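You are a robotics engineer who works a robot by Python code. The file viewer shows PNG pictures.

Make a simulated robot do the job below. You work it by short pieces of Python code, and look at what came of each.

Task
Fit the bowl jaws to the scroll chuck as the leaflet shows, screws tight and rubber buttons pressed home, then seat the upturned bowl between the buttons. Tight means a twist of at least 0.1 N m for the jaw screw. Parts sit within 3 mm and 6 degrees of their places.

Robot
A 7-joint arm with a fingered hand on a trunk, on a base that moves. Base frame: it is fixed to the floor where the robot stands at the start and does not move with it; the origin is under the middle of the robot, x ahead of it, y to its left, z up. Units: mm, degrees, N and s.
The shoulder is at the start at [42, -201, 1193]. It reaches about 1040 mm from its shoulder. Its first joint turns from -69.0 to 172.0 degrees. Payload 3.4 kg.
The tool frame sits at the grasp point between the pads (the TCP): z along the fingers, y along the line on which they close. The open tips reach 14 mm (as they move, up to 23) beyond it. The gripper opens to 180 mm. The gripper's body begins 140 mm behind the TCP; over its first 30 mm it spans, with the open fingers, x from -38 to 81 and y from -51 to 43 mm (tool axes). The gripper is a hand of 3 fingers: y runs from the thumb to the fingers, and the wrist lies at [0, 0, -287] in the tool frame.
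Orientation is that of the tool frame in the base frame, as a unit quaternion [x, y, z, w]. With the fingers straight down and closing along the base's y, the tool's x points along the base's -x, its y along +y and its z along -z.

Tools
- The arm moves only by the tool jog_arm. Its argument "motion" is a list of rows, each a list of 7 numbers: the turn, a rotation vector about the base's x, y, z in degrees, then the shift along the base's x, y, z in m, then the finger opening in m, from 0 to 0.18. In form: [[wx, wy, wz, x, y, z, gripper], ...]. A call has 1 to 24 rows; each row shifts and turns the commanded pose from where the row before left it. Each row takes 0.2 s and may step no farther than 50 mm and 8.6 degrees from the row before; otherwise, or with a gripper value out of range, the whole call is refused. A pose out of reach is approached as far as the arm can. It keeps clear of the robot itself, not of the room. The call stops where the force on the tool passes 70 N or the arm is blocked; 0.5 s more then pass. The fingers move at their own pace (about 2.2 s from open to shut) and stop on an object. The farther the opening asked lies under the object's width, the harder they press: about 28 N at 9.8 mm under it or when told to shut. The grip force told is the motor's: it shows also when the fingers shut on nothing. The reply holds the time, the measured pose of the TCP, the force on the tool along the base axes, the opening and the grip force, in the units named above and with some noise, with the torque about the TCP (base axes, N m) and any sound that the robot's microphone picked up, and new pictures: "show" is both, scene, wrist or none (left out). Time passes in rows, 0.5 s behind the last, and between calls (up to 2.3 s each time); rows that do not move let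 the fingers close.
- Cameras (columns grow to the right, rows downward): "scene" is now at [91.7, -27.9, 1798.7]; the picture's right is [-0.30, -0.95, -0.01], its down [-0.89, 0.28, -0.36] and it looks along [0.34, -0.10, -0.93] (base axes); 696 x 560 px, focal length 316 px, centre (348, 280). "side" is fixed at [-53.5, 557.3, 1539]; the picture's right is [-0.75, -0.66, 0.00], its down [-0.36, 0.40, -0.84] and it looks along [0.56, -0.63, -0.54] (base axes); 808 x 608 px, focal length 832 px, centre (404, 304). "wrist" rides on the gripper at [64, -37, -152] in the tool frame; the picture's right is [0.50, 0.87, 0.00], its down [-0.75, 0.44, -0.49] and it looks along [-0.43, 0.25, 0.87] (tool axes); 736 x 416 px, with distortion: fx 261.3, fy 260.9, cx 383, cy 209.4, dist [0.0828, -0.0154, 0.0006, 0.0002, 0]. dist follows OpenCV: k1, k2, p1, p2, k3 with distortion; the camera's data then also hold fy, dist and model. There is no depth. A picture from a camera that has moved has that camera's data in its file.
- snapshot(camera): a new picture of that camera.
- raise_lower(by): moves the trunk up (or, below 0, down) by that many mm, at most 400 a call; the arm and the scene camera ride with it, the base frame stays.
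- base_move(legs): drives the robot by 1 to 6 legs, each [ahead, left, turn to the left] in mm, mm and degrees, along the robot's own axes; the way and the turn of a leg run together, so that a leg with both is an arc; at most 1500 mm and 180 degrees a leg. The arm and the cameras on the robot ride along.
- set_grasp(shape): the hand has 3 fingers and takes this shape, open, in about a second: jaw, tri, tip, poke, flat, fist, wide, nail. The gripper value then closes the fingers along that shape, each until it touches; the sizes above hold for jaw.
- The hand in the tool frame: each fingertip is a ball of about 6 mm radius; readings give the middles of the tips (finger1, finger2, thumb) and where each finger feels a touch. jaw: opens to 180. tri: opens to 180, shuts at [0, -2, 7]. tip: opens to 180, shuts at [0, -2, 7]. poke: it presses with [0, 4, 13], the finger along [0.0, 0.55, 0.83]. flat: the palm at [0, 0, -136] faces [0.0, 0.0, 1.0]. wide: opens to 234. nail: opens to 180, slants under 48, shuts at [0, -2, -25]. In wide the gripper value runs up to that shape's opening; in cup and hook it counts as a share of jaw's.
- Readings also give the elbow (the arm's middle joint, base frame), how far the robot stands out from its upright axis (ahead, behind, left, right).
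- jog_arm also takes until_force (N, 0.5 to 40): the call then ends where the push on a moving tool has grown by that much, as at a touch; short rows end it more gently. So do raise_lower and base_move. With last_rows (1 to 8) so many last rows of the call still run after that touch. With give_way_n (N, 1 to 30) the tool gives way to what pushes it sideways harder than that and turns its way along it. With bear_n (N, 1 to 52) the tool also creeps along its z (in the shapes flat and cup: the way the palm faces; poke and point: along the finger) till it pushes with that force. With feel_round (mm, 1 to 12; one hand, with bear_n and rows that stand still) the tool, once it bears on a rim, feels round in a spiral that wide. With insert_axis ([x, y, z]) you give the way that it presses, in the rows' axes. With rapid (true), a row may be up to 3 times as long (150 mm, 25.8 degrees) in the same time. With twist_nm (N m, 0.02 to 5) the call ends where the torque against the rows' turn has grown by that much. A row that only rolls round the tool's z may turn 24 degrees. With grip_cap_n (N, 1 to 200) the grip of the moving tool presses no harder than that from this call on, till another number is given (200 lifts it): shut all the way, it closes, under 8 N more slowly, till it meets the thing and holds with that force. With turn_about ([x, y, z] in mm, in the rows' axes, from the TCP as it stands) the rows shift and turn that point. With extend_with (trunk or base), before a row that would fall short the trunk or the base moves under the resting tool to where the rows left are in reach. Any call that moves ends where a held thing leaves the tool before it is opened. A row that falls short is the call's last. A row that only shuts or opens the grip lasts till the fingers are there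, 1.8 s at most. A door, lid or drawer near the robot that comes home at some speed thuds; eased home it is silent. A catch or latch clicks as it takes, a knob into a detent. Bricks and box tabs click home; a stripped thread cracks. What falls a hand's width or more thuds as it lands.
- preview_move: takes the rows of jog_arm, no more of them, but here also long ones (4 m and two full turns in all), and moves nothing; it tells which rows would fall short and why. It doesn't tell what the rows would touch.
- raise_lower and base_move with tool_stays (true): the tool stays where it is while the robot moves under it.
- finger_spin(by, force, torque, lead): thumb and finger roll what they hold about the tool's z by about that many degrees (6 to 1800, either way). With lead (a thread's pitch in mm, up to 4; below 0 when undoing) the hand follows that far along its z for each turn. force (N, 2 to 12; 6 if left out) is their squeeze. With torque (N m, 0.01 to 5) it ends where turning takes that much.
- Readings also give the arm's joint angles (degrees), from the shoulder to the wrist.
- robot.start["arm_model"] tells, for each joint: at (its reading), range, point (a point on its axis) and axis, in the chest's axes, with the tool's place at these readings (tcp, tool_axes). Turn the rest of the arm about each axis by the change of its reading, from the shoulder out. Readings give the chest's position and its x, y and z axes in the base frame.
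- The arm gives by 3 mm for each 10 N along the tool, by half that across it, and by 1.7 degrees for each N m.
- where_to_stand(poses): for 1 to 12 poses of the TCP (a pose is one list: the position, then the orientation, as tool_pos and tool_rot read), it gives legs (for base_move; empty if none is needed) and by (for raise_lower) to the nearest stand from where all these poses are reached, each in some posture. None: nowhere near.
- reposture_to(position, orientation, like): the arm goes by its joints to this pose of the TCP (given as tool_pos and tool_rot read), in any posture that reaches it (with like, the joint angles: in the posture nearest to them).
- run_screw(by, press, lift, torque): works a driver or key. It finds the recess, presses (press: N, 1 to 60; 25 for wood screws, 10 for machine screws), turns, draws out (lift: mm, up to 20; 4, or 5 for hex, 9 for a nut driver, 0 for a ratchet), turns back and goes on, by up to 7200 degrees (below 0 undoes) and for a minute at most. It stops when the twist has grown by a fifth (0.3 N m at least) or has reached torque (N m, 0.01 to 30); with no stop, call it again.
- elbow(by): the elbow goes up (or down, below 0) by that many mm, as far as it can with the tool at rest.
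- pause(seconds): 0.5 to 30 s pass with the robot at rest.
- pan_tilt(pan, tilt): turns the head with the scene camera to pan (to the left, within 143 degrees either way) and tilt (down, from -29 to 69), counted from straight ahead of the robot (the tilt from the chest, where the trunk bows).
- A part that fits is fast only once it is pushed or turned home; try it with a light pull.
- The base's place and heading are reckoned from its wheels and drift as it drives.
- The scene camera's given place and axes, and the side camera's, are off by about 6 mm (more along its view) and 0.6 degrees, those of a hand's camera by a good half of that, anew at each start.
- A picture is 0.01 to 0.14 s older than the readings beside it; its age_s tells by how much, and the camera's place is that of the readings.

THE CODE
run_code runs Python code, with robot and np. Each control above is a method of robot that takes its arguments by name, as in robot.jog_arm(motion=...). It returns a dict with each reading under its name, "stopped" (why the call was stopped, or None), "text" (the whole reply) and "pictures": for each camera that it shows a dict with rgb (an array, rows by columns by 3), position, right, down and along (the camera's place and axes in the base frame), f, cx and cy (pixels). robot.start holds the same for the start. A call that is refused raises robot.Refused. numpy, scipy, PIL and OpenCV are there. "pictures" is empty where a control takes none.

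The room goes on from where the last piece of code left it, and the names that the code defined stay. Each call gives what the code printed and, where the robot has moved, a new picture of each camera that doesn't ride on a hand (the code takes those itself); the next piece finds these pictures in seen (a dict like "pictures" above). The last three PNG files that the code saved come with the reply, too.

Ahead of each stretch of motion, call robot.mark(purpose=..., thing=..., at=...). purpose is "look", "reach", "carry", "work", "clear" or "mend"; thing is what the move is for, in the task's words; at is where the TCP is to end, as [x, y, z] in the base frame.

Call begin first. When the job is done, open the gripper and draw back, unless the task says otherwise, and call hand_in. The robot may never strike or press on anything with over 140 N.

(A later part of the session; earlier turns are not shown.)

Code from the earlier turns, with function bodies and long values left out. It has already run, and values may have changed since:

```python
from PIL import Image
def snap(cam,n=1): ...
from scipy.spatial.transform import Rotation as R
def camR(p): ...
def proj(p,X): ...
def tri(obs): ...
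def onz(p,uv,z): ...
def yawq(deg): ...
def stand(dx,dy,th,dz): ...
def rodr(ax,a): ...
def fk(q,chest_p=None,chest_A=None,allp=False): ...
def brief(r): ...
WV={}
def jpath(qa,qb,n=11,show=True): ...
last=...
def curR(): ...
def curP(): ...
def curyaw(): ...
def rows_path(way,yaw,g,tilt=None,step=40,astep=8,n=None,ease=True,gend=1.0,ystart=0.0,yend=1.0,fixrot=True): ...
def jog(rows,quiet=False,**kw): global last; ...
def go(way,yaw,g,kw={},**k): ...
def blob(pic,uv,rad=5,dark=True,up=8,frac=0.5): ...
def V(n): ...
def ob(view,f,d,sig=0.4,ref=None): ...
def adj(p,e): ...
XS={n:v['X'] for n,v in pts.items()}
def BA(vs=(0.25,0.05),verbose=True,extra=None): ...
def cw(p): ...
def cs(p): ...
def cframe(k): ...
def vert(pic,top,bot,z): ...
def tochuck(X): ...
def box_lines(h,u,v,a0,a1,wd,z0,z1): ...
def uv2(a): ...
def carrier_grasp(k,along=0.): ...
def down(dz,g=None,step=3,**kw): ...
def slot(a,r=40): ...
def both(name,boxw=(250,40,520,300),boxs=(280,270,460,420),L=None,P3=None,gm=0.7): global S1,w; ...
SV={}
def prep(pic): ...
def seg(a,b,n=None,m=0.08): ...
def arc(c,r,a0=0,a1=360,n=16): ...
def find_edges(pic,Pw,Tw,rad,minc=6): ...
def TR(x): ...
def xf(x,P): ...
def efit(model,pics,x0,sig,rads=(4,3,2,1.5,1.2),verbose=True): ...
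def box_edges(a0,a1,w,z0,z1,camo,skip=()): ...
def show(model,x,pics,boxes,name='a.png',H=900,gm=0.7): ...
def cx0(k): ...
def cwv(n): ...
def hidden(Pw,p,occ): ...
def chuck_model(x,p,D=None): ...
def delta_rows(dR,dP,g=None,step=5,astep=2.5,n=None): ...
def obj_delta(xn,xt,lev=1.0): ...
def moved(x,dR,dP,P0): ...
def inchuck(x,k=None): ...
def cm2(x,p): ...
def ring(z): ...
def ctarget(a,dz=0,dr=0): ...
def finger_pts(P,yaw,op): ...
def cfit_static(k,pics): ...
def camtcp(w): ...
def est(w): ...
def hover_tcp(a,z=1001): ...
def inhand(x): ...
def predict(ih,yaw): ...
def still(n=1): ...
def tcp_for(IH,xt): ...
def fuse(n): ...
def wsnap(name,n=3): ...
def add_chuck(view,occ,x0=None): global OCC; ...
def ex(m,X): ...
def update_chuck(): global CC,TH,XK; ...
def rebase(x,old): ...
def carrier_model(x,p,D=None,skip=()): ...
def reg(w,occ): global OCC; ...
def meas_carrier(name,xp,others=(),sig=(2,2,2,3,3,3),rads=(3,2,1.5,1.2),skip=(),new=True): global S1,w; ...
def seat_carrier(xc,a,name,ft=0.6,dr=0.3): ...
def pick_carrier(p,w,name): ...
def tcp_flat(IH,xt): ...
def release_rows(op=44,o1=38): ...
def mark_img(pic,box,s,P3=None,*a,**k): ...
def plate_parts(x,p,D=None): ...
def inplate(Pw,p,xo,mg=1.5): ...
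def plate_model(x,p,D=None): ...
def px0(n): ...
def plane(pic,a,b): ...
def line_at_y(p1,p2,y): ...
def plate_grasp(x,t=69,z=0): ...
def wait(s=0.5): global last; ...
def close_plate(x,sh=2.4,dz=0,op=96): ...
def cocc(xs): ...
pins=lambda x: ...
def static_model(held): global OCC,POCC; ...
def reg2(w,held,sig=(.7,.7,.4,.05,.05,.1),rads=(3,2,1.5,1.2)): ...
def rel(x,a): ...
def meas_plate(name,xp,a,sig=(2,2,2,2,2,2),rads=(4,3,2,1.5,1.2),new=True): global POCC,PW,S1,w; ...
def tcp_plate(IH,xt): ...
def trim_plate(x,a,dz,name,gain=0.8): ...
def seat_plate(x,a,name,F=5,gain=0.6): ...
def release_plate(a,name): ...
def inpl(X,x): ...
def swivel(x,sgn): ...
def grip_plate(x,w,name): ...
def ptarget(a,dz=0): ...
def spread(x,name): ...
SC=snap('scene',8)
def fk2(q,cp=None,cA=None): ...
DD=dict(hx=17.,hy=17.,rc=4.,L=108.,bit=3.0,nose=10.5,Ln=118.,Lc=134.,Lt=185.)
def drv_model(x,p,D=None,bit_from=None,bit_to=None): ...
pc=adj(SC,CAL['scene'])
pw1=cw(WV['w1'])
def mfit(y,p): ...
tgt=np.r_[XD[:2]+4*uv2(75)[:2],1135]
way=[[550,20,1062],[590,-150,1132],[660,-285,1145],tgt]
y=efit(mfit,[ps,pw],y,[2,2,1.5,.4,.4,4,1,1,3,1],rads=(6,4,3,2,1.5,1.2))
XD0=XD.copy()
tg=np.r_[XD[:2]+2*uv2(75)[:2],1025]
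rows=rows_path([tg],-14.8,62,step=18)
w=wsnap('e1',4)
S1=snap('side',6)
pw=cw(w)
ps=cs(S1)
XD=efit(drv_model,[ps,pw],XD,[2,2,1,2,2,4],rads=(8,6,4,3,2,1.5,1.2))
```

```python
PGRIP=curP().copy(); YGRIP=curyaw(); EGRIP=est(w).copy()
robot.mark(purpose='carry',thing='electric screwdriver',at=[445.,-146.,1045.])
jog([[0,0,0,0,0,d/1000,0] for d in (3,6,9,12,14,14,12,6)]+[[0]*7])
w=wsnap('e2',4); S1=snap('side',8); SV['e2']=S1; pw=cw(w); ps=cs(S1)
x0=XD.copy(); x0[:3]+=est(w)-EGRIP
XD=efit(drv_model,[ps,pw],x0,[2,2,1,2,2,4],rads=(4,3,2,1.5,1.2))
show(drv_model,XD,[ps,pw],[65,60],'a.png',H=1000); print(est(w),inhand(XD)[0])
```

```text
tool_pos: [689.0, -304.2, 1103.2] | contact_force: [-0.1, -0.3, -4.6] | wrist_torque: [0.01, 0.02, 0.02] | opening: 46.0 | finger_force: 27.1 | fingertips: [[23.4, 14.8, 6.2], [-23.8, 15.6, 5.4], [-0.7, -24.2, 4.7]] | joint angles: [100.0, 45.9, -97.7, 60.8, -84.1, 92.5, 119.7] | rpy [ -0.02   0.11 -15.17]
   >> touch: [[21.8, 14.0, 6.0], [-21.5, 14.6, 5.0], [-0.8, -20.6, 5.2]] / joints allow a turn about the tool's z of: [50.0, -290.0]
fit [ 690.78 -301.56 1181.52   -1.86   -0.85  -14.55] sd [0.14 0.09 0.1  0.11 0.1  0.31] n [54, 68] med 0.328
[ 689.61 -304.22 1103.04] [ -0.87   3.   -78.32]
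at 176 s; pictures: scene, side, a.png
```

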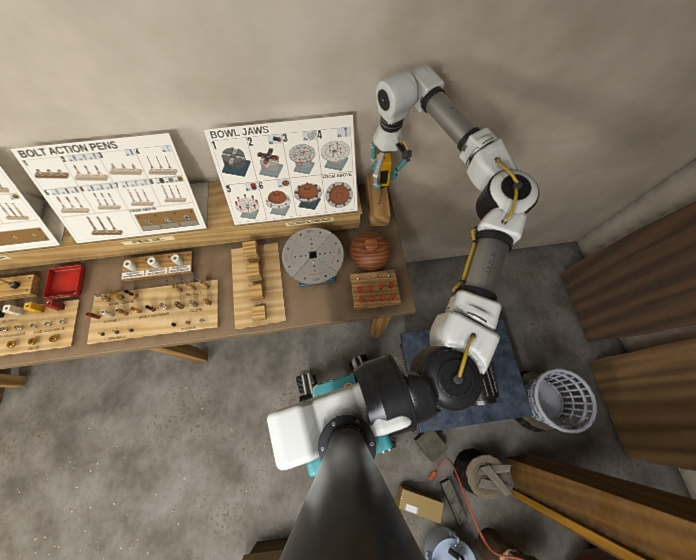

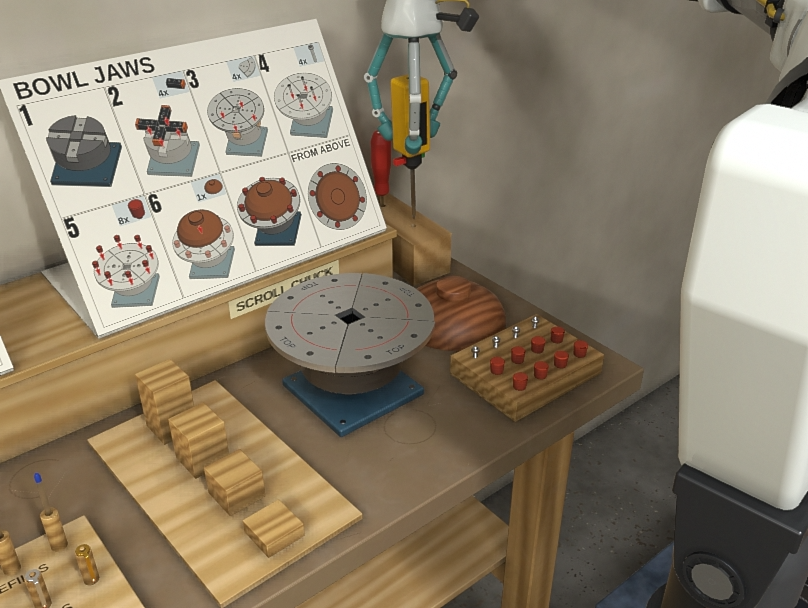

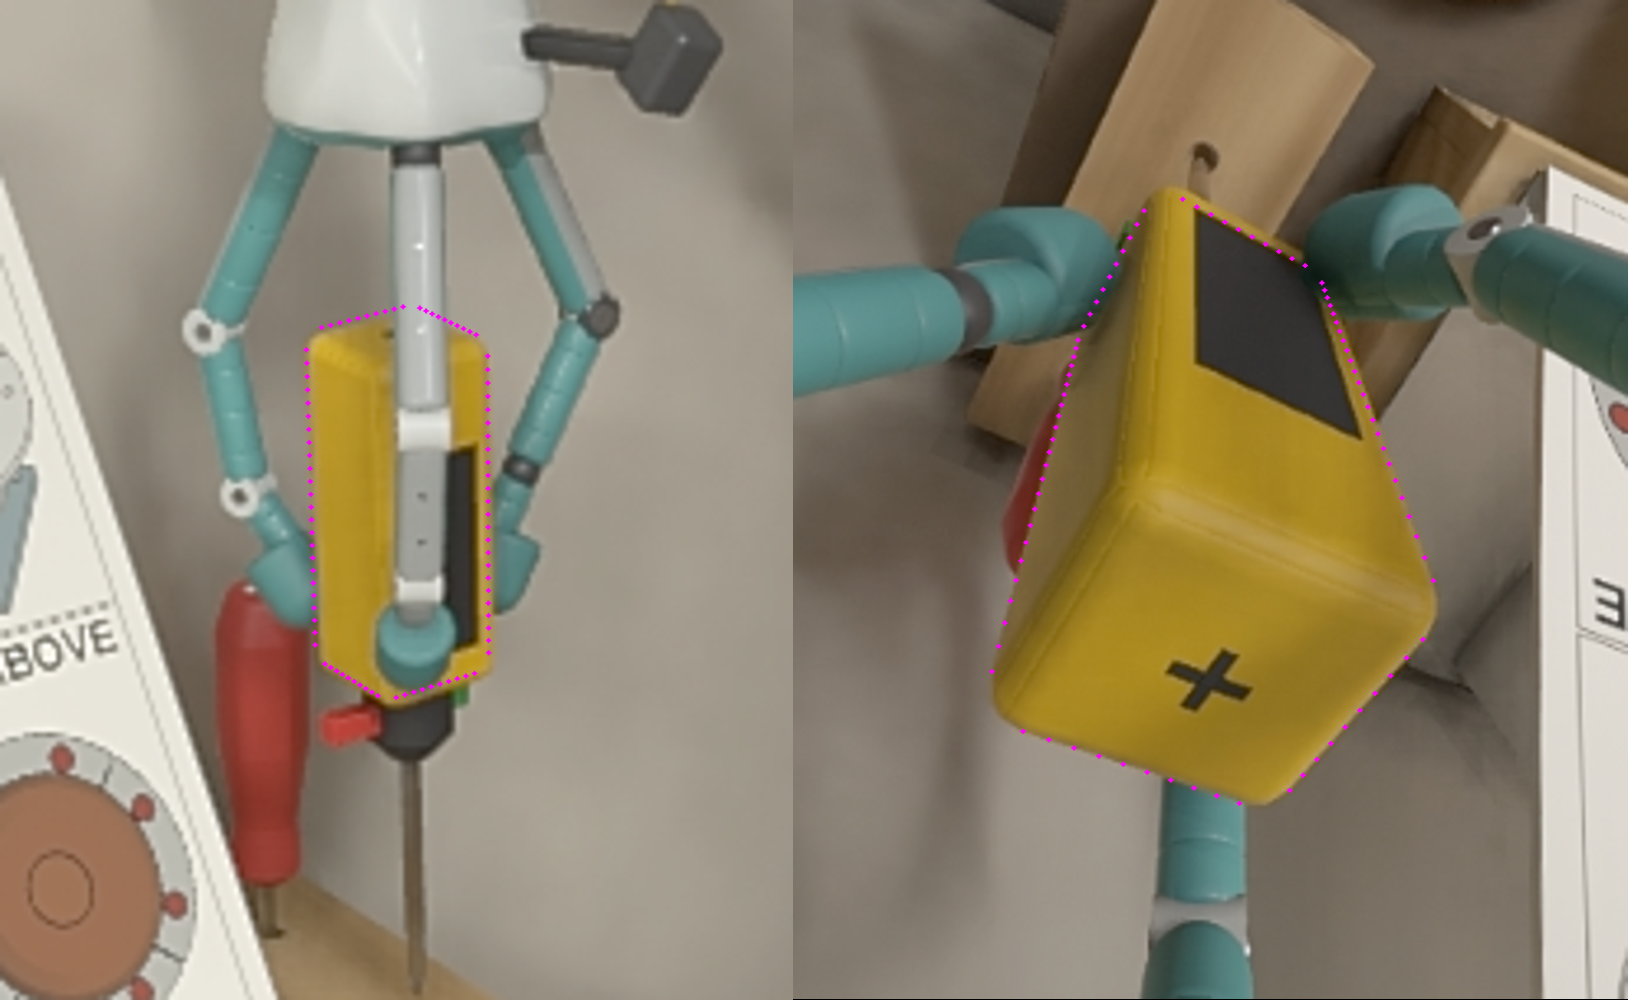

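```python
a=mark_img(ps,(400,195,430,240),22,None,None,gamma=0.8)
uvt=proj(pw,np.array([688.1,-307.4,952])); print(uvt)
u0,v0=int(uvt[0])-20,int(uvt[1])-18
b=mark_img(pw,(u0,v0,u0+45,v0+45),22,None,None,gamma=0.7)
im=Image.new('RGB',(a.width+b.width,a.height)); im.paste(a,(0,0)); im.paste(b,(a.width,0)); im.save('a.png'); print(u0,v0,a.width)
```

```text
[376.69 131.22]
356 113 660
at 176 s; pictures: a.png
```

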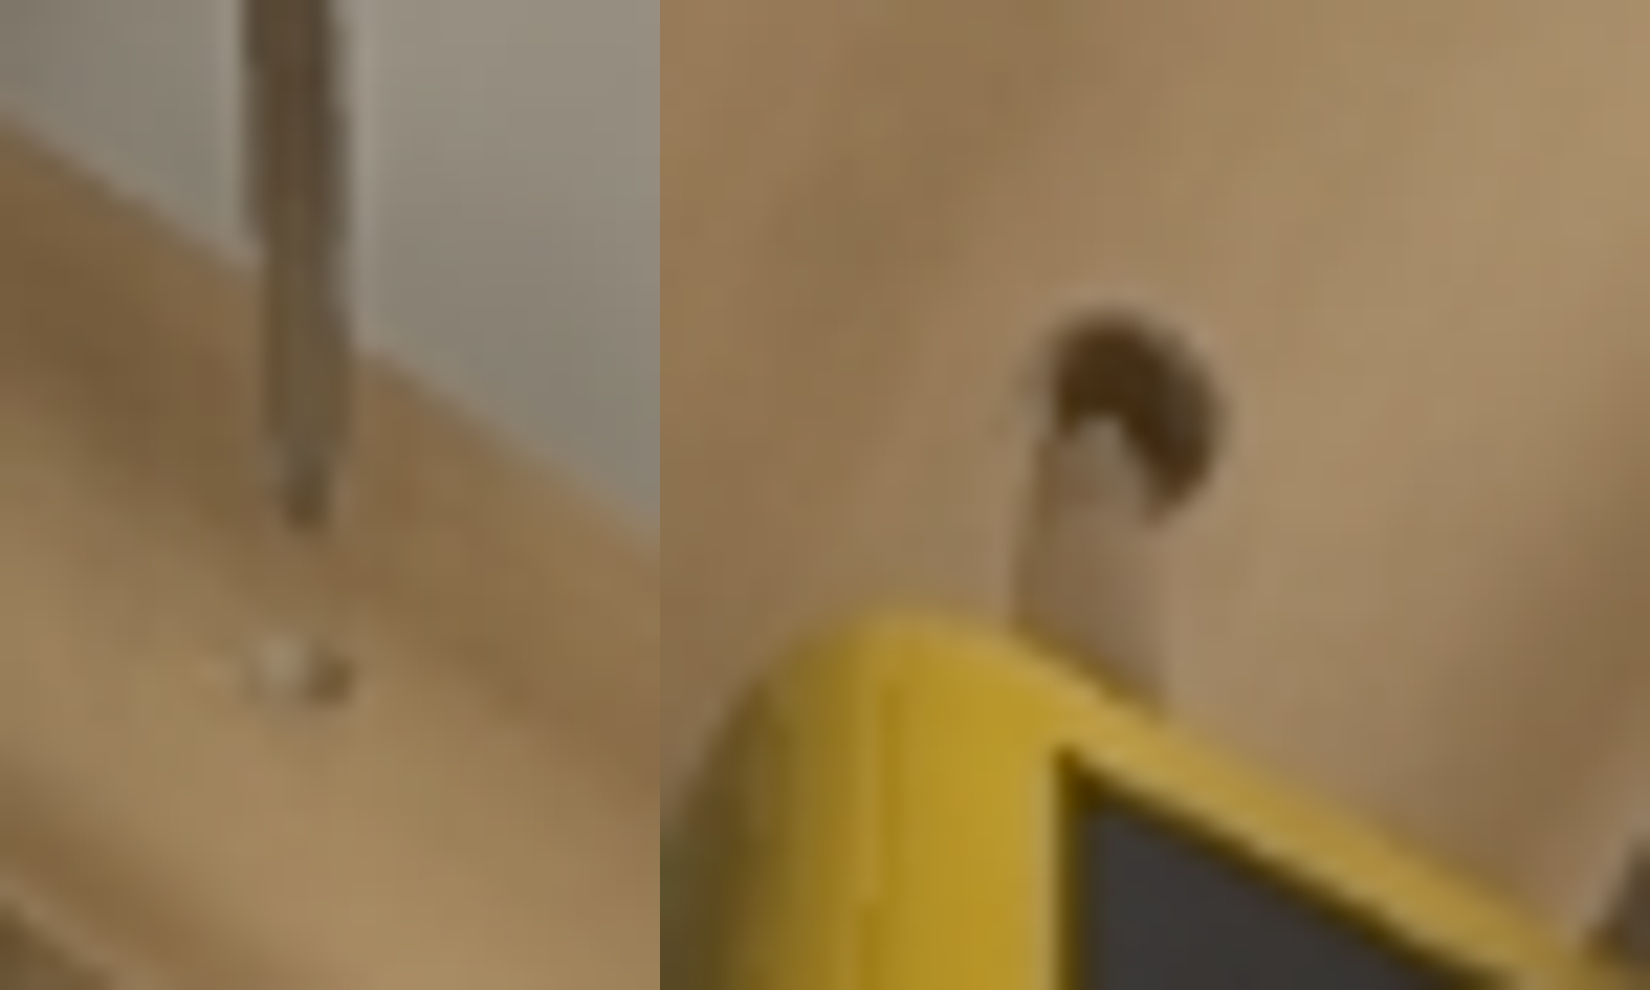

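```python
T1,e=tri([(ps,(413.86,219.0)),(pw,(376.2,132.3))]); H1,e2=tri([(ps,(413.6,225.5)),(pw,(377.0,132.1))])
print('tip',T1,e,'hole',H1,e2)
print('tip in tool',curR().inv().apply(T1-est(w)))
ax=TR(XD).apply([0,0,-1]); Lt=(T1-XD[:3])@ax; print('L',Lt,'model tip',XD[:3]+Lt*ax)
# joint fit of dimensions over three view pairs, with the bit
def mk(n): return cs(SV[n]),cw(WV[n])
prs={n:mk(n) for n in('e0','e1','e2')}; pics=[p for n in prs for p in prs[n]]; who={id(p):(i,j) for i,n in enumerate(prs) for j,p in enumerate(prs[n])}
def mj(y,p):
    i,j=who[id(p)]; D=dict(DD,hx=y[18],hy=y[19],L=y[20],rc=y[21],bit=y[22])
    x=y[6*i:6*i+6].copy()
    if j==0: x[:3]+=y[23:26]
    P_,T_,v=drv_model(x,p,D,*( (142,152) if i<2 else ((142,212) if j==0 else (200,214))))
    if i<2 and j==1: v[-28:]=False
    return P_,T_,v
x1=XD.copy(); x1[:3]-=est(w)-EGRIP; x1[3:5]=[-.8,-.7]
y0=np.r_[XD0,x1,XD,20.3,20.5,106.2,4.2,2.7,0,0,0]
yj=efit(mj,pics,y0,[2,2,2,1,1,2]*3+[1,1,3,1.5,.5,1,1,1],rads=(3,2,1.5,1.2))
show(mj,yj,pics[4:],[20,30],'a.png',H=1000)
XD=yj[12:18].copy(); ax=TR(XD).apply([0,0,-1]); Lt=(T1-XD[:3])@ax; print('L',Lt,'model tip',XD[:3]+Lt*ax)
```

```text
tip [ 686.94 -308.07  962.17] [0.1, 0.1] hole [ 688.19 -307.41  951.14] [1.1, 1.1]
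tip in tool [  1.29  -4.37 140.87]
L 219.41347921907112 model tip [ 692.13 -309.26  962.24]
fit [ 688.79 -307.8  1106.84   -0.52   -0.55  -14.86  690.43 -304.87 1106.55    1.04   -1.19  -14.47  690.73 -301.72 1182.26   -2.06    0.42  -14.2    20.37
   20.55  107.23    4.81    3.      0.3    -0.17   -1.85] sd [0.17 0.1  0.28 0.09 0.12 0.39 0.23 0.13 0.22 0.09 0.12 0.34 0.2  0.11 0.19 0.04 0.07 0.25 0.2  0.14 0.33 0.58 0.07 0.64 0.79 0.37] n [105, 86, 80, 68, 90, 99] med 0.188
L 220.21105029791337 model tip [ 687.21 -309.01  962.2 ]
at 176 s; pictures: a.png
```

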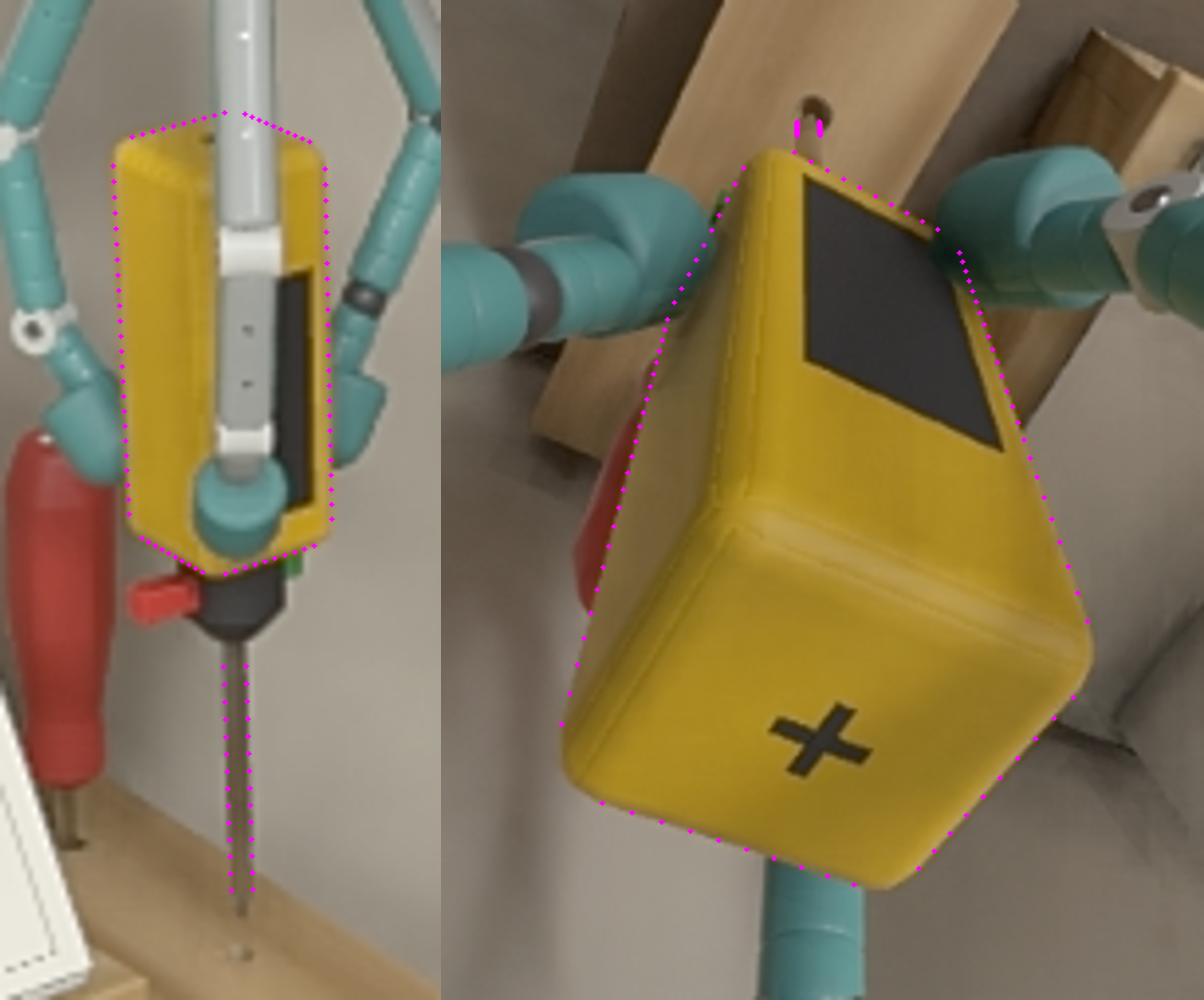

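```python
DD.update(hx=20.4,hy=20.55,L=107.2,rc=4.8,bit=3.0); LT=220.2
def drv_inhand(x,w,tip=None):
    Rt=curR().inv(); ax=TR(x).apply([0,0,-1]); t=x[:3]+LT*ax if tip is None else tip
    return dict(tip=Rt.apply(t-est(w)),ax=Rt.apply(ax),top=Rt.apply(x[:3]-est(w)),rot=Rt*TR(x))
DH=drv_inhand(XD,w,(T1+XD[:3]+LT*TR(XD).apply([0,0,-1]))/2); print(DH['tip'],DH['ax'])
def drv_tilt(yaw,gain=1.0):
    a=yawq(yaw).apply(DH['ax']); c=np.cross(a,[0,0,-1.]); return R.from_rotvec(c*gain)
def drv_tcp(tip,yaw,gain=1.0):
    Tl=drv_tilt(yaw,gain); return np.array(tip,float)-(Tl*yawq(yaw)).apply(DH['tip']),Tl
YD=10
tg,Tl=drv_tcp(XS['s1']+[0,0,25],YD); print(tg,Tl.as_rotvec(degrees=True))
P0=curP()
robot.mark(purpose='carry',thing='electric screwdriver, to the first jaw screw',at=[float(tg[0]),float(tg[1]),float(tg[2]-18)])
rows=rows_path([P0+[-3,2,16],[640,-275,1128],[500,-185,1122],tg+[10,-7,14],tg],YD,0,tilt=Tl,step=30,astep=5,ystart=0.1,yend=0.85)
print(len(rows)); jog(rows+still(2))
w=wsnap('e3',4); S1=snap('side',8); SV['e3']=S1; pw=cw(w); ps=cs(S1)
def drv_pred(w):
    Rn=curR()*DH['rot'];e=Rn.as_euler('yxz',degrees=True);return np.r_[est(w)+curR().apply(DH['top']),e[1],e[0],e[2]]
SOFF=np.array([0.,0,0])
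def drv_full(x,p):
    side=p.get('dist') is None
    return drv_model(x+np.r_[SOFF,0,0,0] if side else x,p,DD,*((142,210) if side else (196,212)))
XD=efit(drv_full,[ps,pw],drv_pred(w),[2,2,1,2,2,3],rads=(4,3,2,1.5,1.2))
show(drv_full,XD,[ps,pw],[45,50],'a.png',H=1000); d=drv_inhand(XD,w); print(d['tip'],d['ax'],d['top'])
```

```text
[  1.04  -4.79 140.85] [ 0.   -0.04  1.  ]
[ 445.54 -146.74 1086.3 ] [2.07 0.09 0.  ]
13
tool_pos: [446.4, -147.3, 1085.2] | contact_force: [0.4, 0.1, -3.5] | wrist_torque: [0.02, 0.01, 0.0] | opening: 43.8 | finger_force: 28.2 | fingertips: [[24.0, 15.6, 5.5], [-23.8, 15.6, 5.4], [0.3, -22.8, 6.1]] | joint angles: [98.6, 57.9, -93.0, 117.6, -83.6, 89.8, 139.8] | rpy [ 2.05 -0.29  9.86]
   >> mean force: [0.14, -0.04, -3.28] / touch: [[21.4, 15.3, 6.7], [-20.8, 14.7, 5.9], [-0.2, -20.4, 6.1]] / joints allow a turn about the tool's z of: [30.0, -310.0]
fit [ 445.9  -148.02 1164.47    1.19   -0.03   10.22] sd [0.08 0.08 0.08 0.04 0.05 0.23] n [90, 102] med 0.272
[  0.92  -1.1  141.3 ] [ 0.   -0.01  1.  ] [ -0.11   2.18 -78.87]
at 179 s; pictures: scene, side, a.png
```

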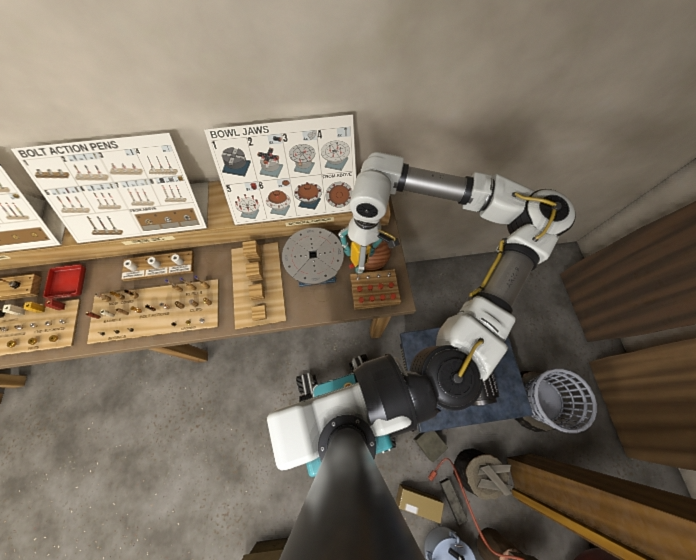

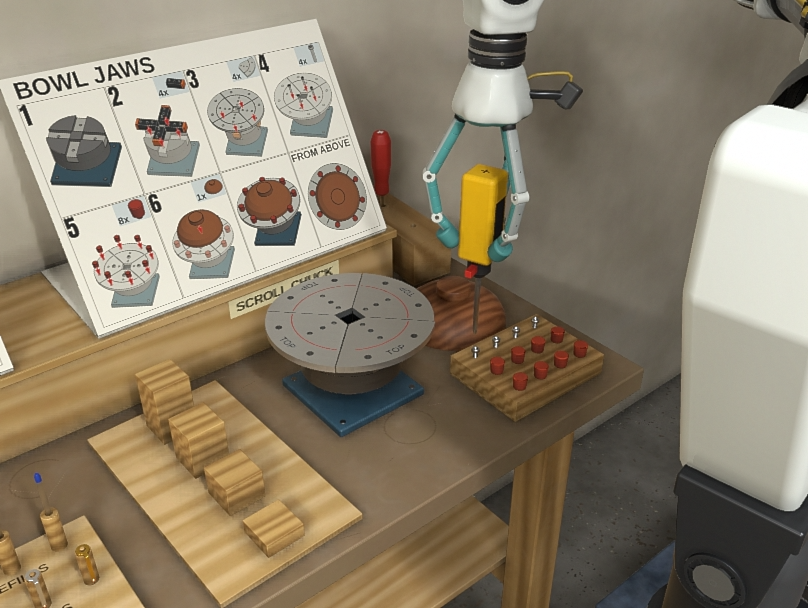

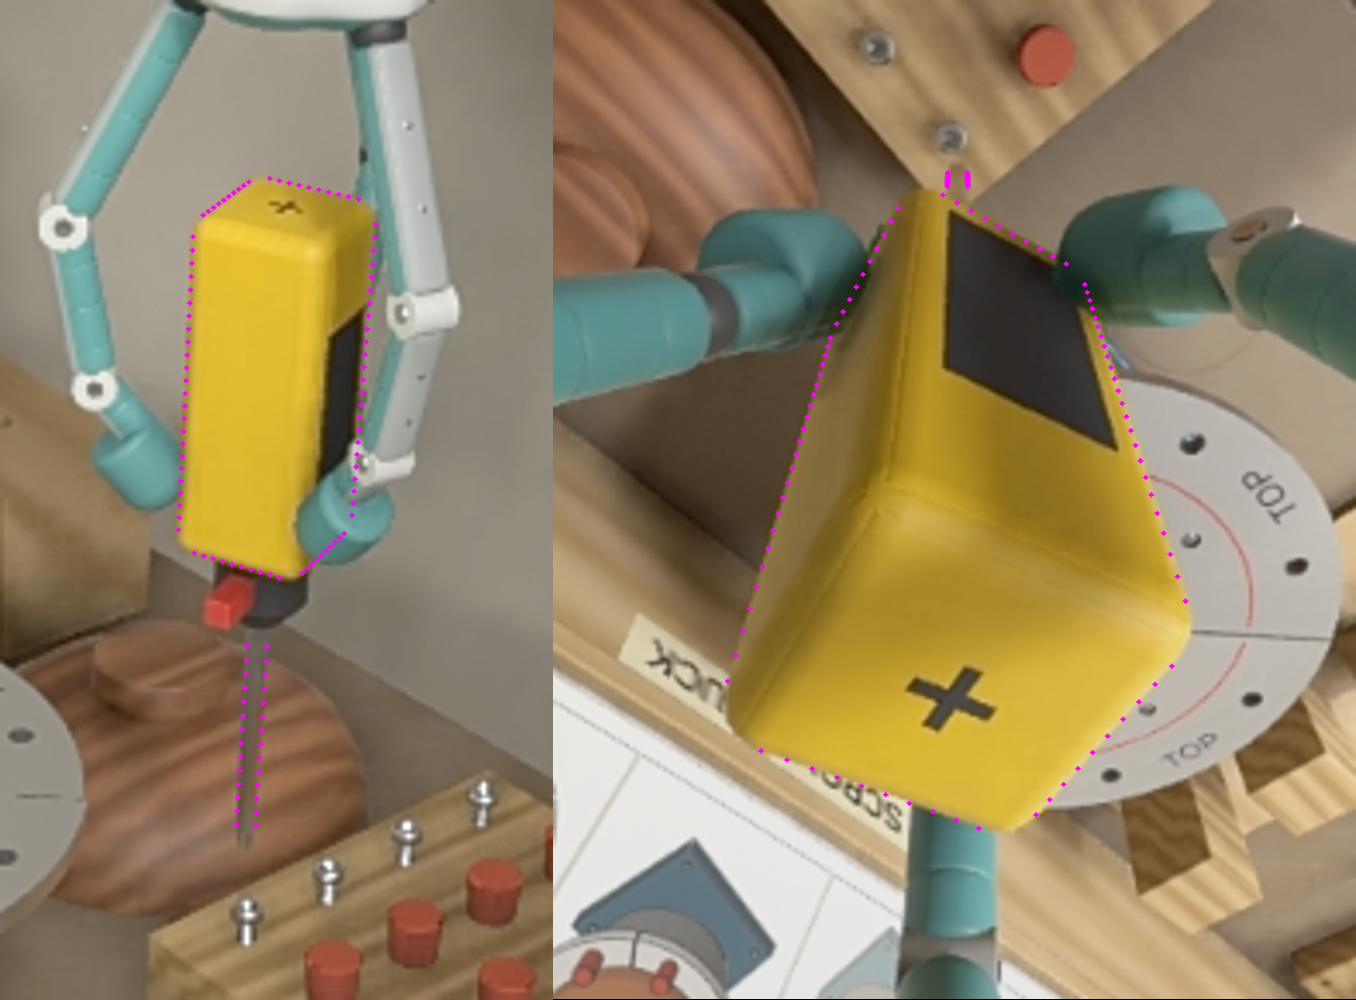

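```python
def zoom2(Xc,name='a.png',hs=22,hw=24,s=20,P3=None,circ=None,pics=None,gm=0.8,lines=None):
    ims=[];org=[]
    for p in (pics or [ps,pw]):
        h=hs if p.get('dist') is None else hw; uv=proj(p,np.array(Xc,float)); u0,v0=int(uv[0])-h,int(uv[1])-h
        ims.append(mark_img(p,(u0,v0,u0+2*h,v0+2*h),s,P3,None,circ,lines,gamma=gm)); org.append((u0,v0))
    im=Image.new('RGB',(sum(i.width for i in ims),max(i.height for i in ims)));x_=0;fs=[]
    for i,o in zip(ims,org):
        im.paste(i,(x_,0)); fs.append((lambda o,x_:(lambda X,Y:(o[0]+(X-x_)/s,o[1]+Y/s)))(o,x_)); x_+=i.width
    im.save(name); return fs
tipm=XD[:3]+LT*TR(XD).apply([0,0,-1]); print(tipm)
fs=zoom2((tipm+XS['s1'])/2,P3=[tipm,XS['s1']])
mark_img(pw,(290,0,470,150),7,[XS[k] for k in('s1','s2','s3','u1','u2','u5')],'b.png',gamma=.8);
```

```text
[ 445.2  -143.49  944.32]
at 179 s; pictures: a.png, b.png
```

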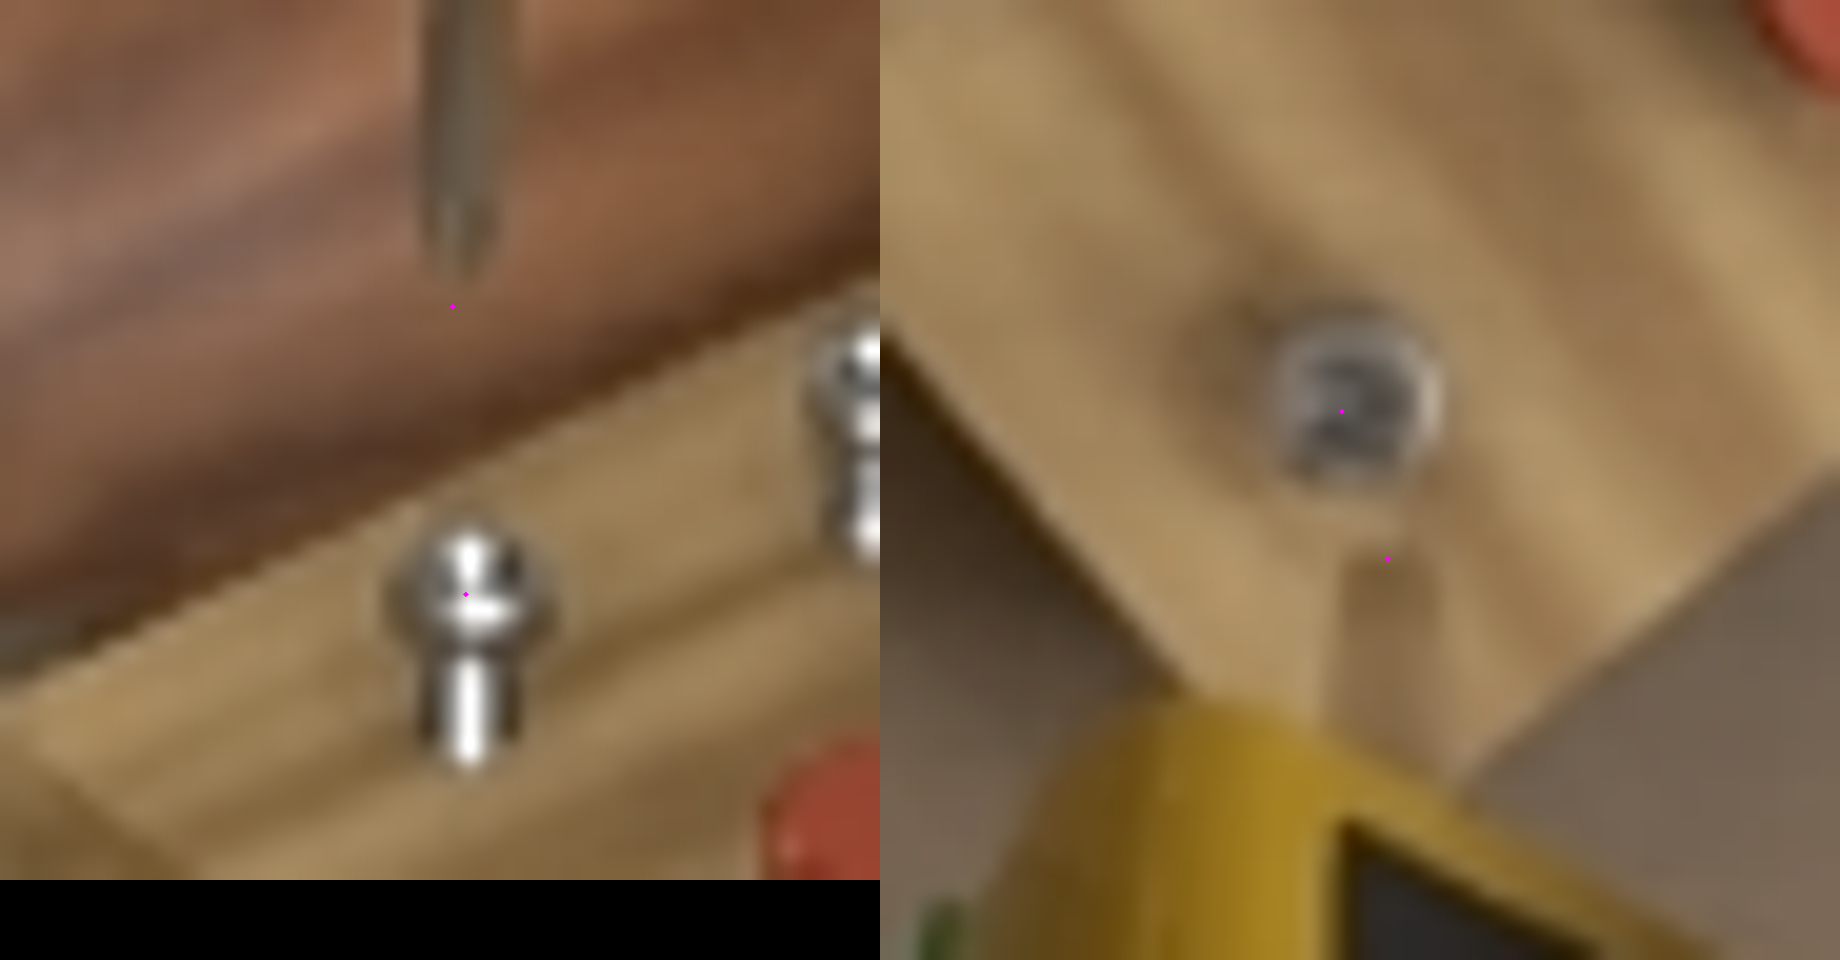

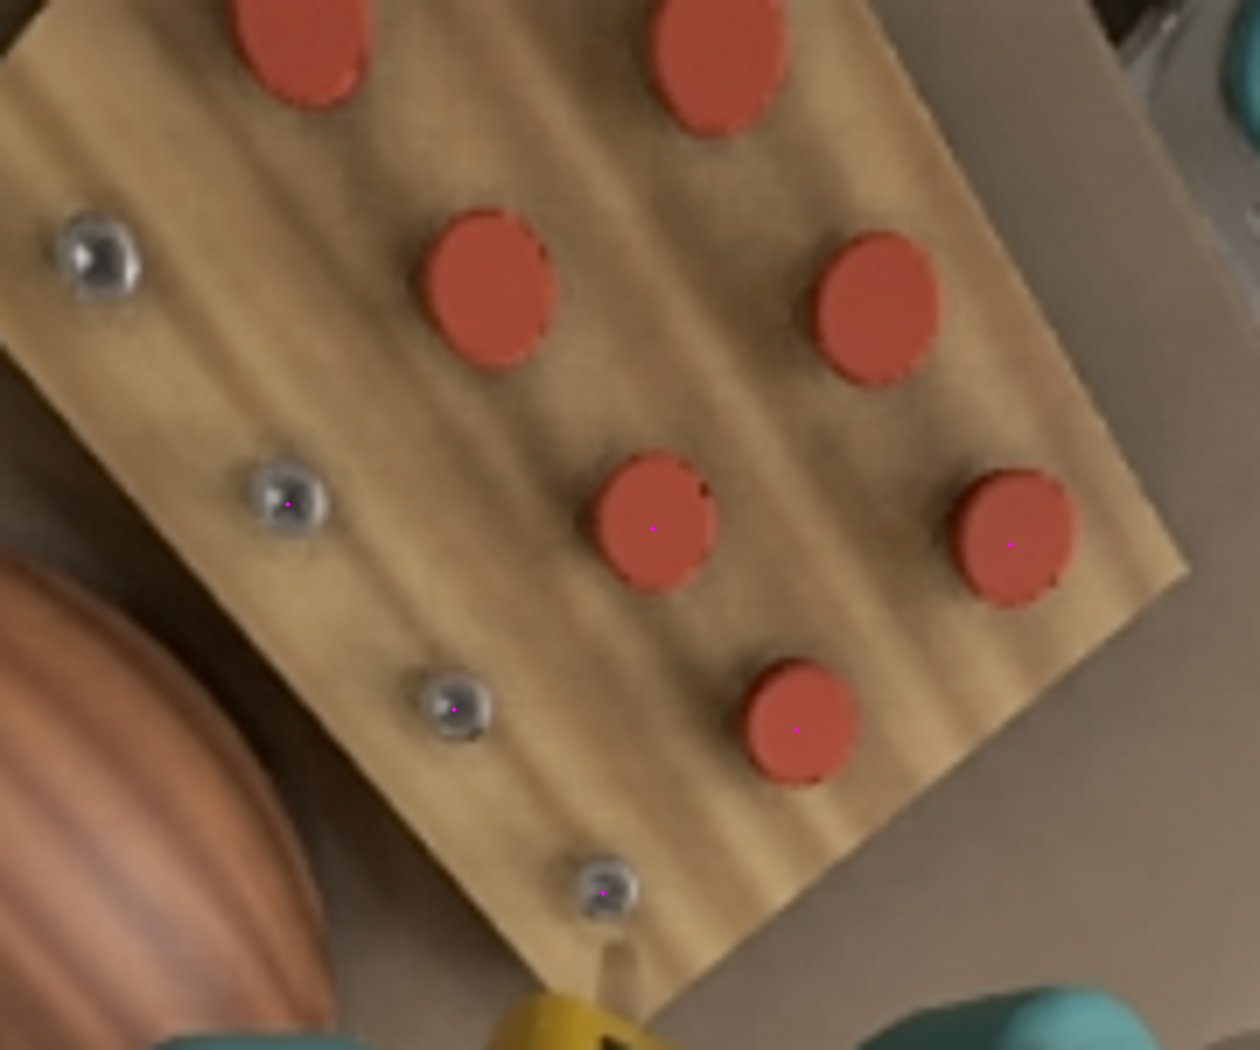

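```python
Tt,e=tri([(ps,fs[0](457,285)),(pw,fs[1](1388,558))]); Sh,e2=tri([(ps,fs[0](470,585)),(pw,fs[1](1353,402))])
print(Tt,e,Sh,e2,tipm)
# head top is ~1.8 above its middle
DH=drv_inhand(XD,w,(Tt+tipm)/2); print(DH['tip'],DH['ax'])
HEADZ=Sh[2]+1.8
def tip_now(w): return est(w)+curR().apply(DH['tip'])
def tip_move(target,w,upright=0.0,gain=1.0,step=6,extra=1):
    t=tip_now(w); a=curR().apply(DH['ax']); dR=R.from_rotvec(np.cross(a,[0,0,-1.])*upright)
    P=est(w); dt=np.array(target,float)-t; dt[:2]*=gain
    dP=(t+dt)-dR.apply(t-P)-P
    return delta_rows(dR,dP,step=step)+still(extra)
tgt=np.r_[Sh[:2],HEADZ+6]; print(tgt)
jog(tip_move(tgt,w,upright=1.0,gain=0.9,extra=2))
def drv_meas(name,Xc=None,P3=(),direct=True):
    global w,S1,pw,ps,XD,DH,tipm,fs
    w=wsnap(name,4); S1=snap('side',8); SV[name]=S1; pw=cw(w); ps=cs(S1)
    XD=efit(drv_full,[ps,pw],drv_pred(w),[2,2,1,2,2,3],rads=(4,3,2,1.5,1.2),verbose=False)
    DH=drv_inhand(XD,w); tipm=tip_now(w); print('driver',XD,'tip',tipm,'in hand',DH['tip'],DH['top'])
    fs=zoom2(tipm if Xc is None else Xc,P3=[tipm,*P3])
LT=219.6
drv_meas('e4',P3=[Sh])
```

```text
[ 444.97 -143.73  945.9 ] [0.1, 0.1] [ 444.4  -146.41  921.4 ] [0.3, 0.3] [ 445.2  -143.49  944.32]
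[  1.05  -1.17 140.51] [ 0.   -0.01  1.  ]
[ 444.4  -146.41  929.2 ]
tool_pos: [444.2, -146.6, 1069.8] | contact_force: [0.4, -0.4, -3.1] | wrist_torque: [0.02, -0.01, -0.02] | opening: 44.2 | finger_force: 27.9 | fingertips: [[24.0, 15.6, 5.5], [-23.7, 15.8, 6.3], [-0.3, -22.3, 4.9]] | joint angles: [97.5, 57.3, -93.2, 118.5, -85.6, 89.6, 141.1] | rpy [ 0.98 -0.66  9.86]
   >> mean force: [-0.01, -0.05, -3.42] / touch: [[21.2, 14.4, 5.6], [-20.7, 15.1, 5.9], [0.4, -20.2, 5.6]] / joints allow a turn about the tool's z of: [30.0, -310.0]
driver [ 444.04 -145.4  1147.95   -0.23   -0.69   10.03] tip [ 446.79 -145.82  928.36] in hand [ -0.76  -1.82 141.3 ] [ -0.65   2.83 -78.25]
at 180 s; pictures: scene, side, a.png
```

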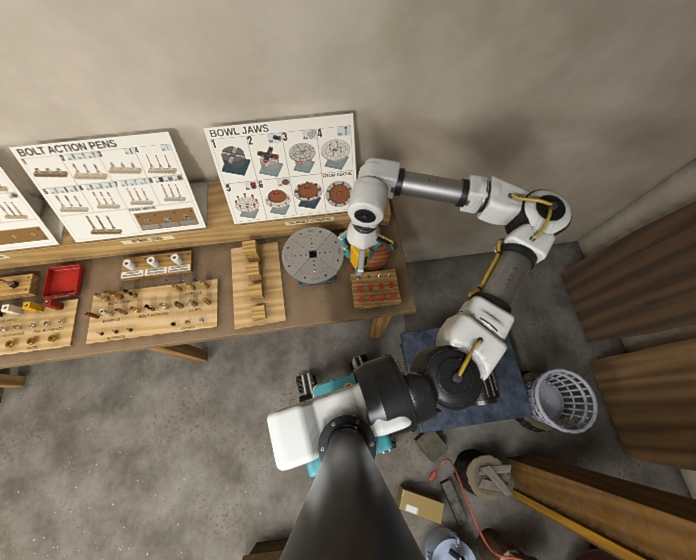

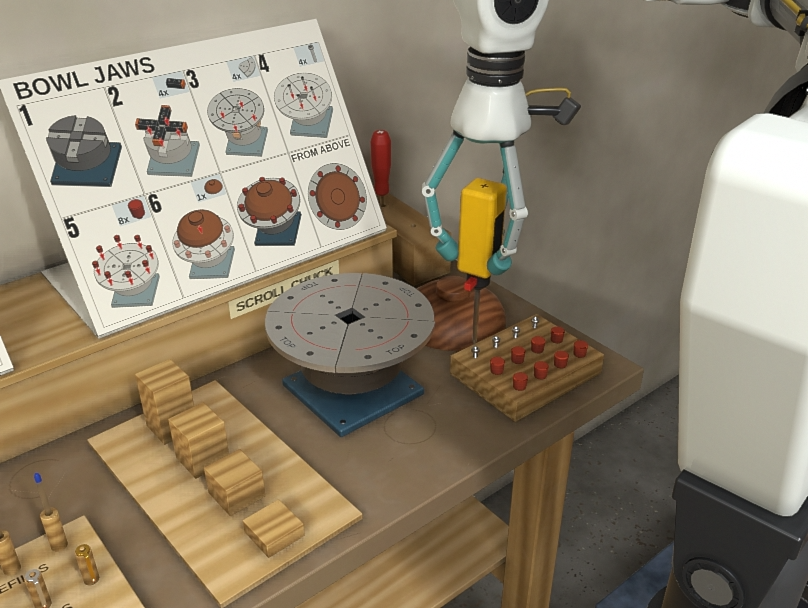

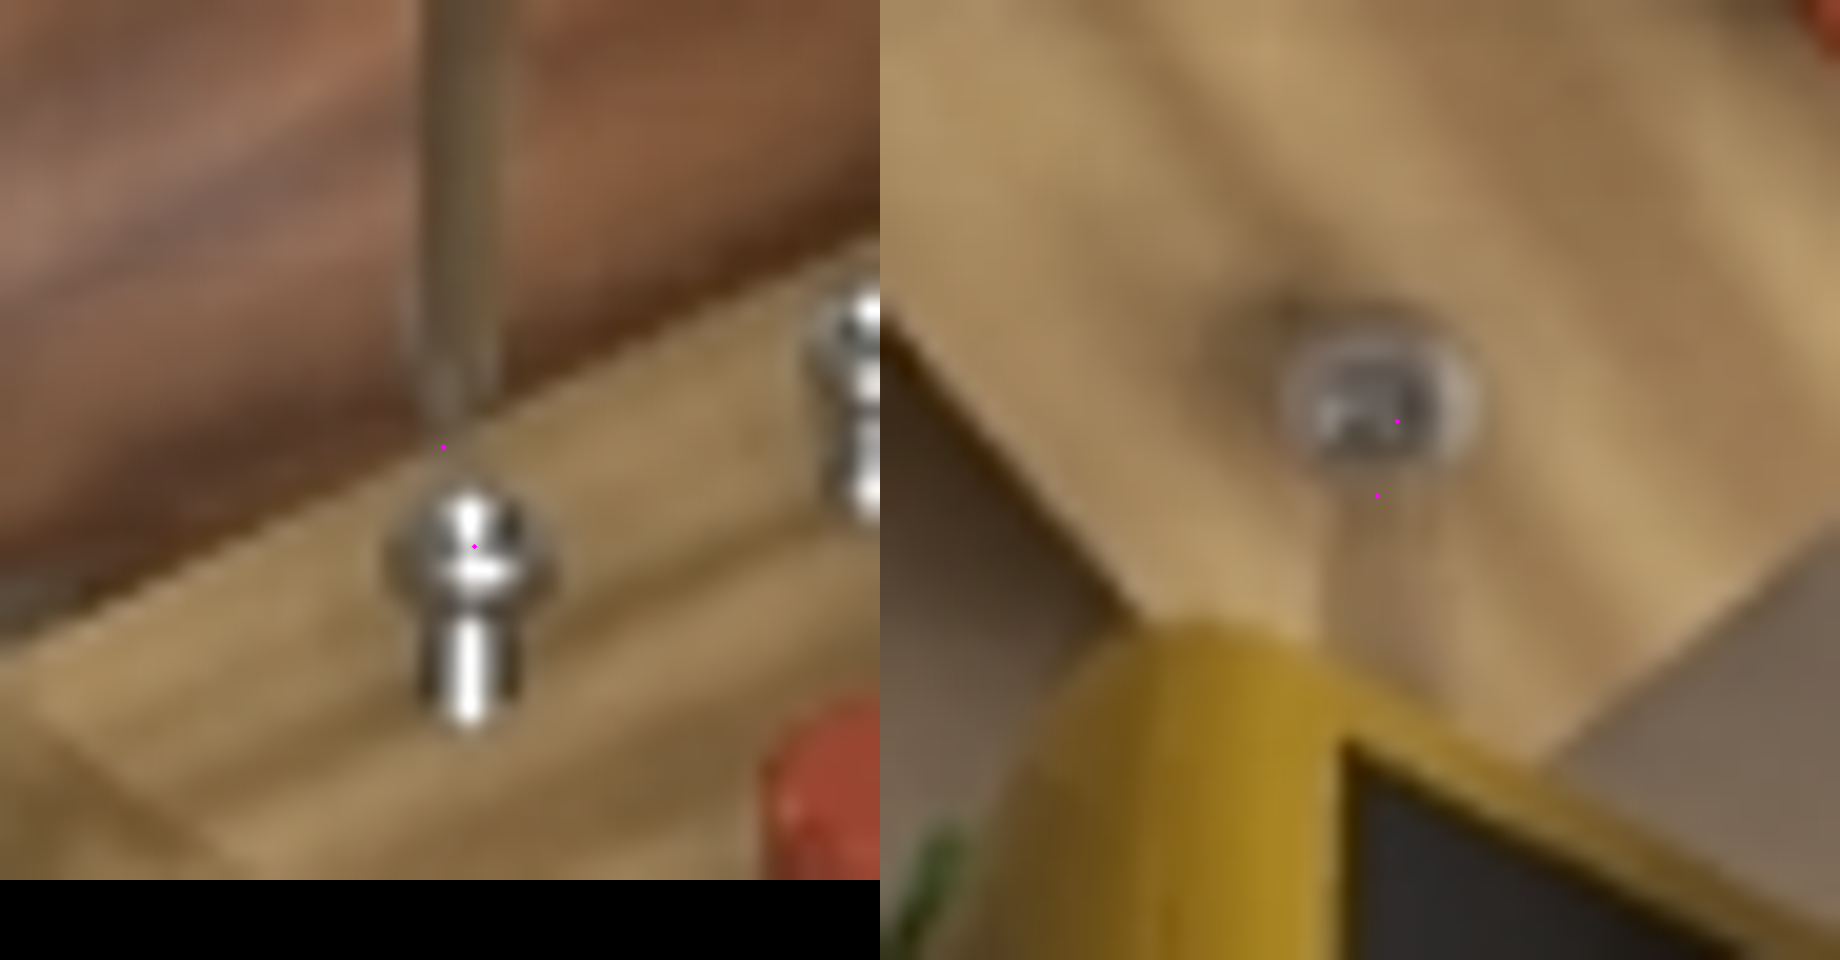

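```python
BN=['u%d'%i for i in range(1,9)]; SN=['s%d'%i for i in range(1,5)]
BLK={n:XS[n].copy() for n in BN+SN}; BR=dict(u=7.5,s=4.75,ub=6.5,uh=14.); GONE=set()
def cone_sil(c,r0,r1,h,p,n=6):
    d=np.array(p['position'])[:2]-c[:2]; u=d/np.linalg.norm(d); nn=np.array([-u[1],u[0]]); out=[]
    for sg in(1,-1): out.append(seg(np.r_[c[:2]+sg*nn*r0,c[2]-1.5],np.r_[c[:2]+sg*nn*r1,c[2]-h],n,0.1))
    return out,np.degrees(np.arctan2(u[1],u[0]))
def item_edges(n,c,p,Rr=None):
    Rr=Rr or BR; d=np.array(p['position'])-c; el=np.degrees(np.arctan2(d[2],np.linalg.norm(d[:2]))); az=np.degrees(np.arctan2(d[1],d[0]))
    if n[0]=='u':
        if el>80: E=[arc(c-[0,0,.5],Rr['u'],0,360,20)]
        elif el>50: E=[arc(c-[0,0,.5],Rr['u'],az+80,az+280,14)]
        else: E=[arc(c-[0,0,.5],Rr['u'],az+100,az+260,10),arc(c-[0,0,Rr['uh']],Rr['ub'],az-70,az+70,8)]+cone_sil(c,Rr['u'],Rr['ub'],Rr['uh'],p)[0]
    else:
        if el>50: E=[arc(c-[0,0,.5],Rr['s'],0,360,14)]
        else: E=cone_sil(c-[0,0,3],2.5,2.5,6,p,5)[0]
    return np.vstack([e[0] for e in E]),np.vstack([e[1] for e in E])
def blk_model(p,B=None,Rr=None,occ=()):
    B=B or BLK; E=[item_edges(n,B[n],p,Rr) if Rr is None else item_edges(n,B[n],p,Rr) for n in B if n not in GONE]
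    P_=np.vstack([e[0] for e in E]); T_=np.vstack([e[1] for e in E]); c=(P_-p['position'])@camR(p).T
    return P_,T_,(c[:,2]>0.4*np.linalg.norm(c,axis=1))&~hidden(P_,p,occ)
def drv_occ(x): return [(x,[-22,-22,-109],[22,22,1]),(x,[-4,-4,-222],[4,4,-100])]
def shiftcam(p,k):
    q=dict(p); q['position']=np.array(p['position'])+k[:3]; M=camR(p)@R.from_rotvec(k[3:],degrees=True).as_matrix().T; q['right'],q['down'],q['along']=M; return q
# joint fit: items + per-view small corrections
vs=['e3','e4']; PICS=[cs(SV['e0'])]+[cw(WV[n]) for n in vs]; NM=BN+SN
ELC={}
def mb(y,p):
    i=[id(q) for q in PICS].index(id(p)); Rr=dict(u=y[36],s=y[37],ub=y[38],uh=y[39])
    Ps=[];Ts=[]
    for j,n in enumerate(NM):
        P_,T_=item_edges(n,BLK[n],p,Rr); Ps.append(P_+y[3*j:3*j+3]+y[40:43]);Ts.append(T_)
    P_=np.vstack(Ps);T_=np.vstack(Ts); c0=np.array(p['position'])
    if i>0: k=y[43+6*(i-1):49+6*(i-1)]; P_=R.from_rotvec(k[3:],degrees=True).apply(P_-c0)+c0+k[:3]
    c=(P_-c0)@camR(p).T; v=c[:,2]>0.4*np.linalg.norm(c,axis=1)
    if i>0: v&=~hidden(P_,p,drv_occ(XD)) if i==2 else True
    return P_,T_,v
y0=np.r_[np.zeros(36),7.5,4.75,6.5,14,np.zeros(15)]
yb=efit(mb,PICS,y0,[.6,.6,.3]*12+[1,.5,1,2]+[1,1,1]+[.5,.5,.4,.15,.15,.15]*2,rads=(2.5,2,1.5,1.2),verbose=False)
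print(yb[36:])
show(mb,yb,PICS[:1],[10],'a.png',H=700); show(mb,yb,PICS[1:],[10,10],'b.png',H=800)
print({n:(BLK[n]+yb[3*j:3*j+3]+yb[40:43]).round(1).tolist() for j,n in enumerate(NM)})
```

```text
[ 8.53  3.89  8.12 16.03 -0.18 -0.05  1.74 -0.23  0.09 -0.07  0.07  0.11 -0.08 -0.15 -0.06 -0.17 -0.07  0.07 -0.1 ]
{'u1': [405.7, -139.5, 926.4], 'u2': [399.0, -174.6, 926.6], 'u3': [392.1, -210.1, 926.7], 'u4': [385.5, -245.6, 926.2], 'u5': [366.4, -132.3, 926.5], 'u6': [359.7, -167.3, 926.6], 'u7': [353.0, -202.7, 926.2], 'u8': [346.5, -238.6, 926.0], 's1': [446.1, -146.9, 922.1], 's2': [439.5, -182.3, 922.0], 's3': [432.6, -217.3, 922.8], 's4': [425.9, -252.0, 922.8]}
at 180 s; pictures: a.png, b.png
```

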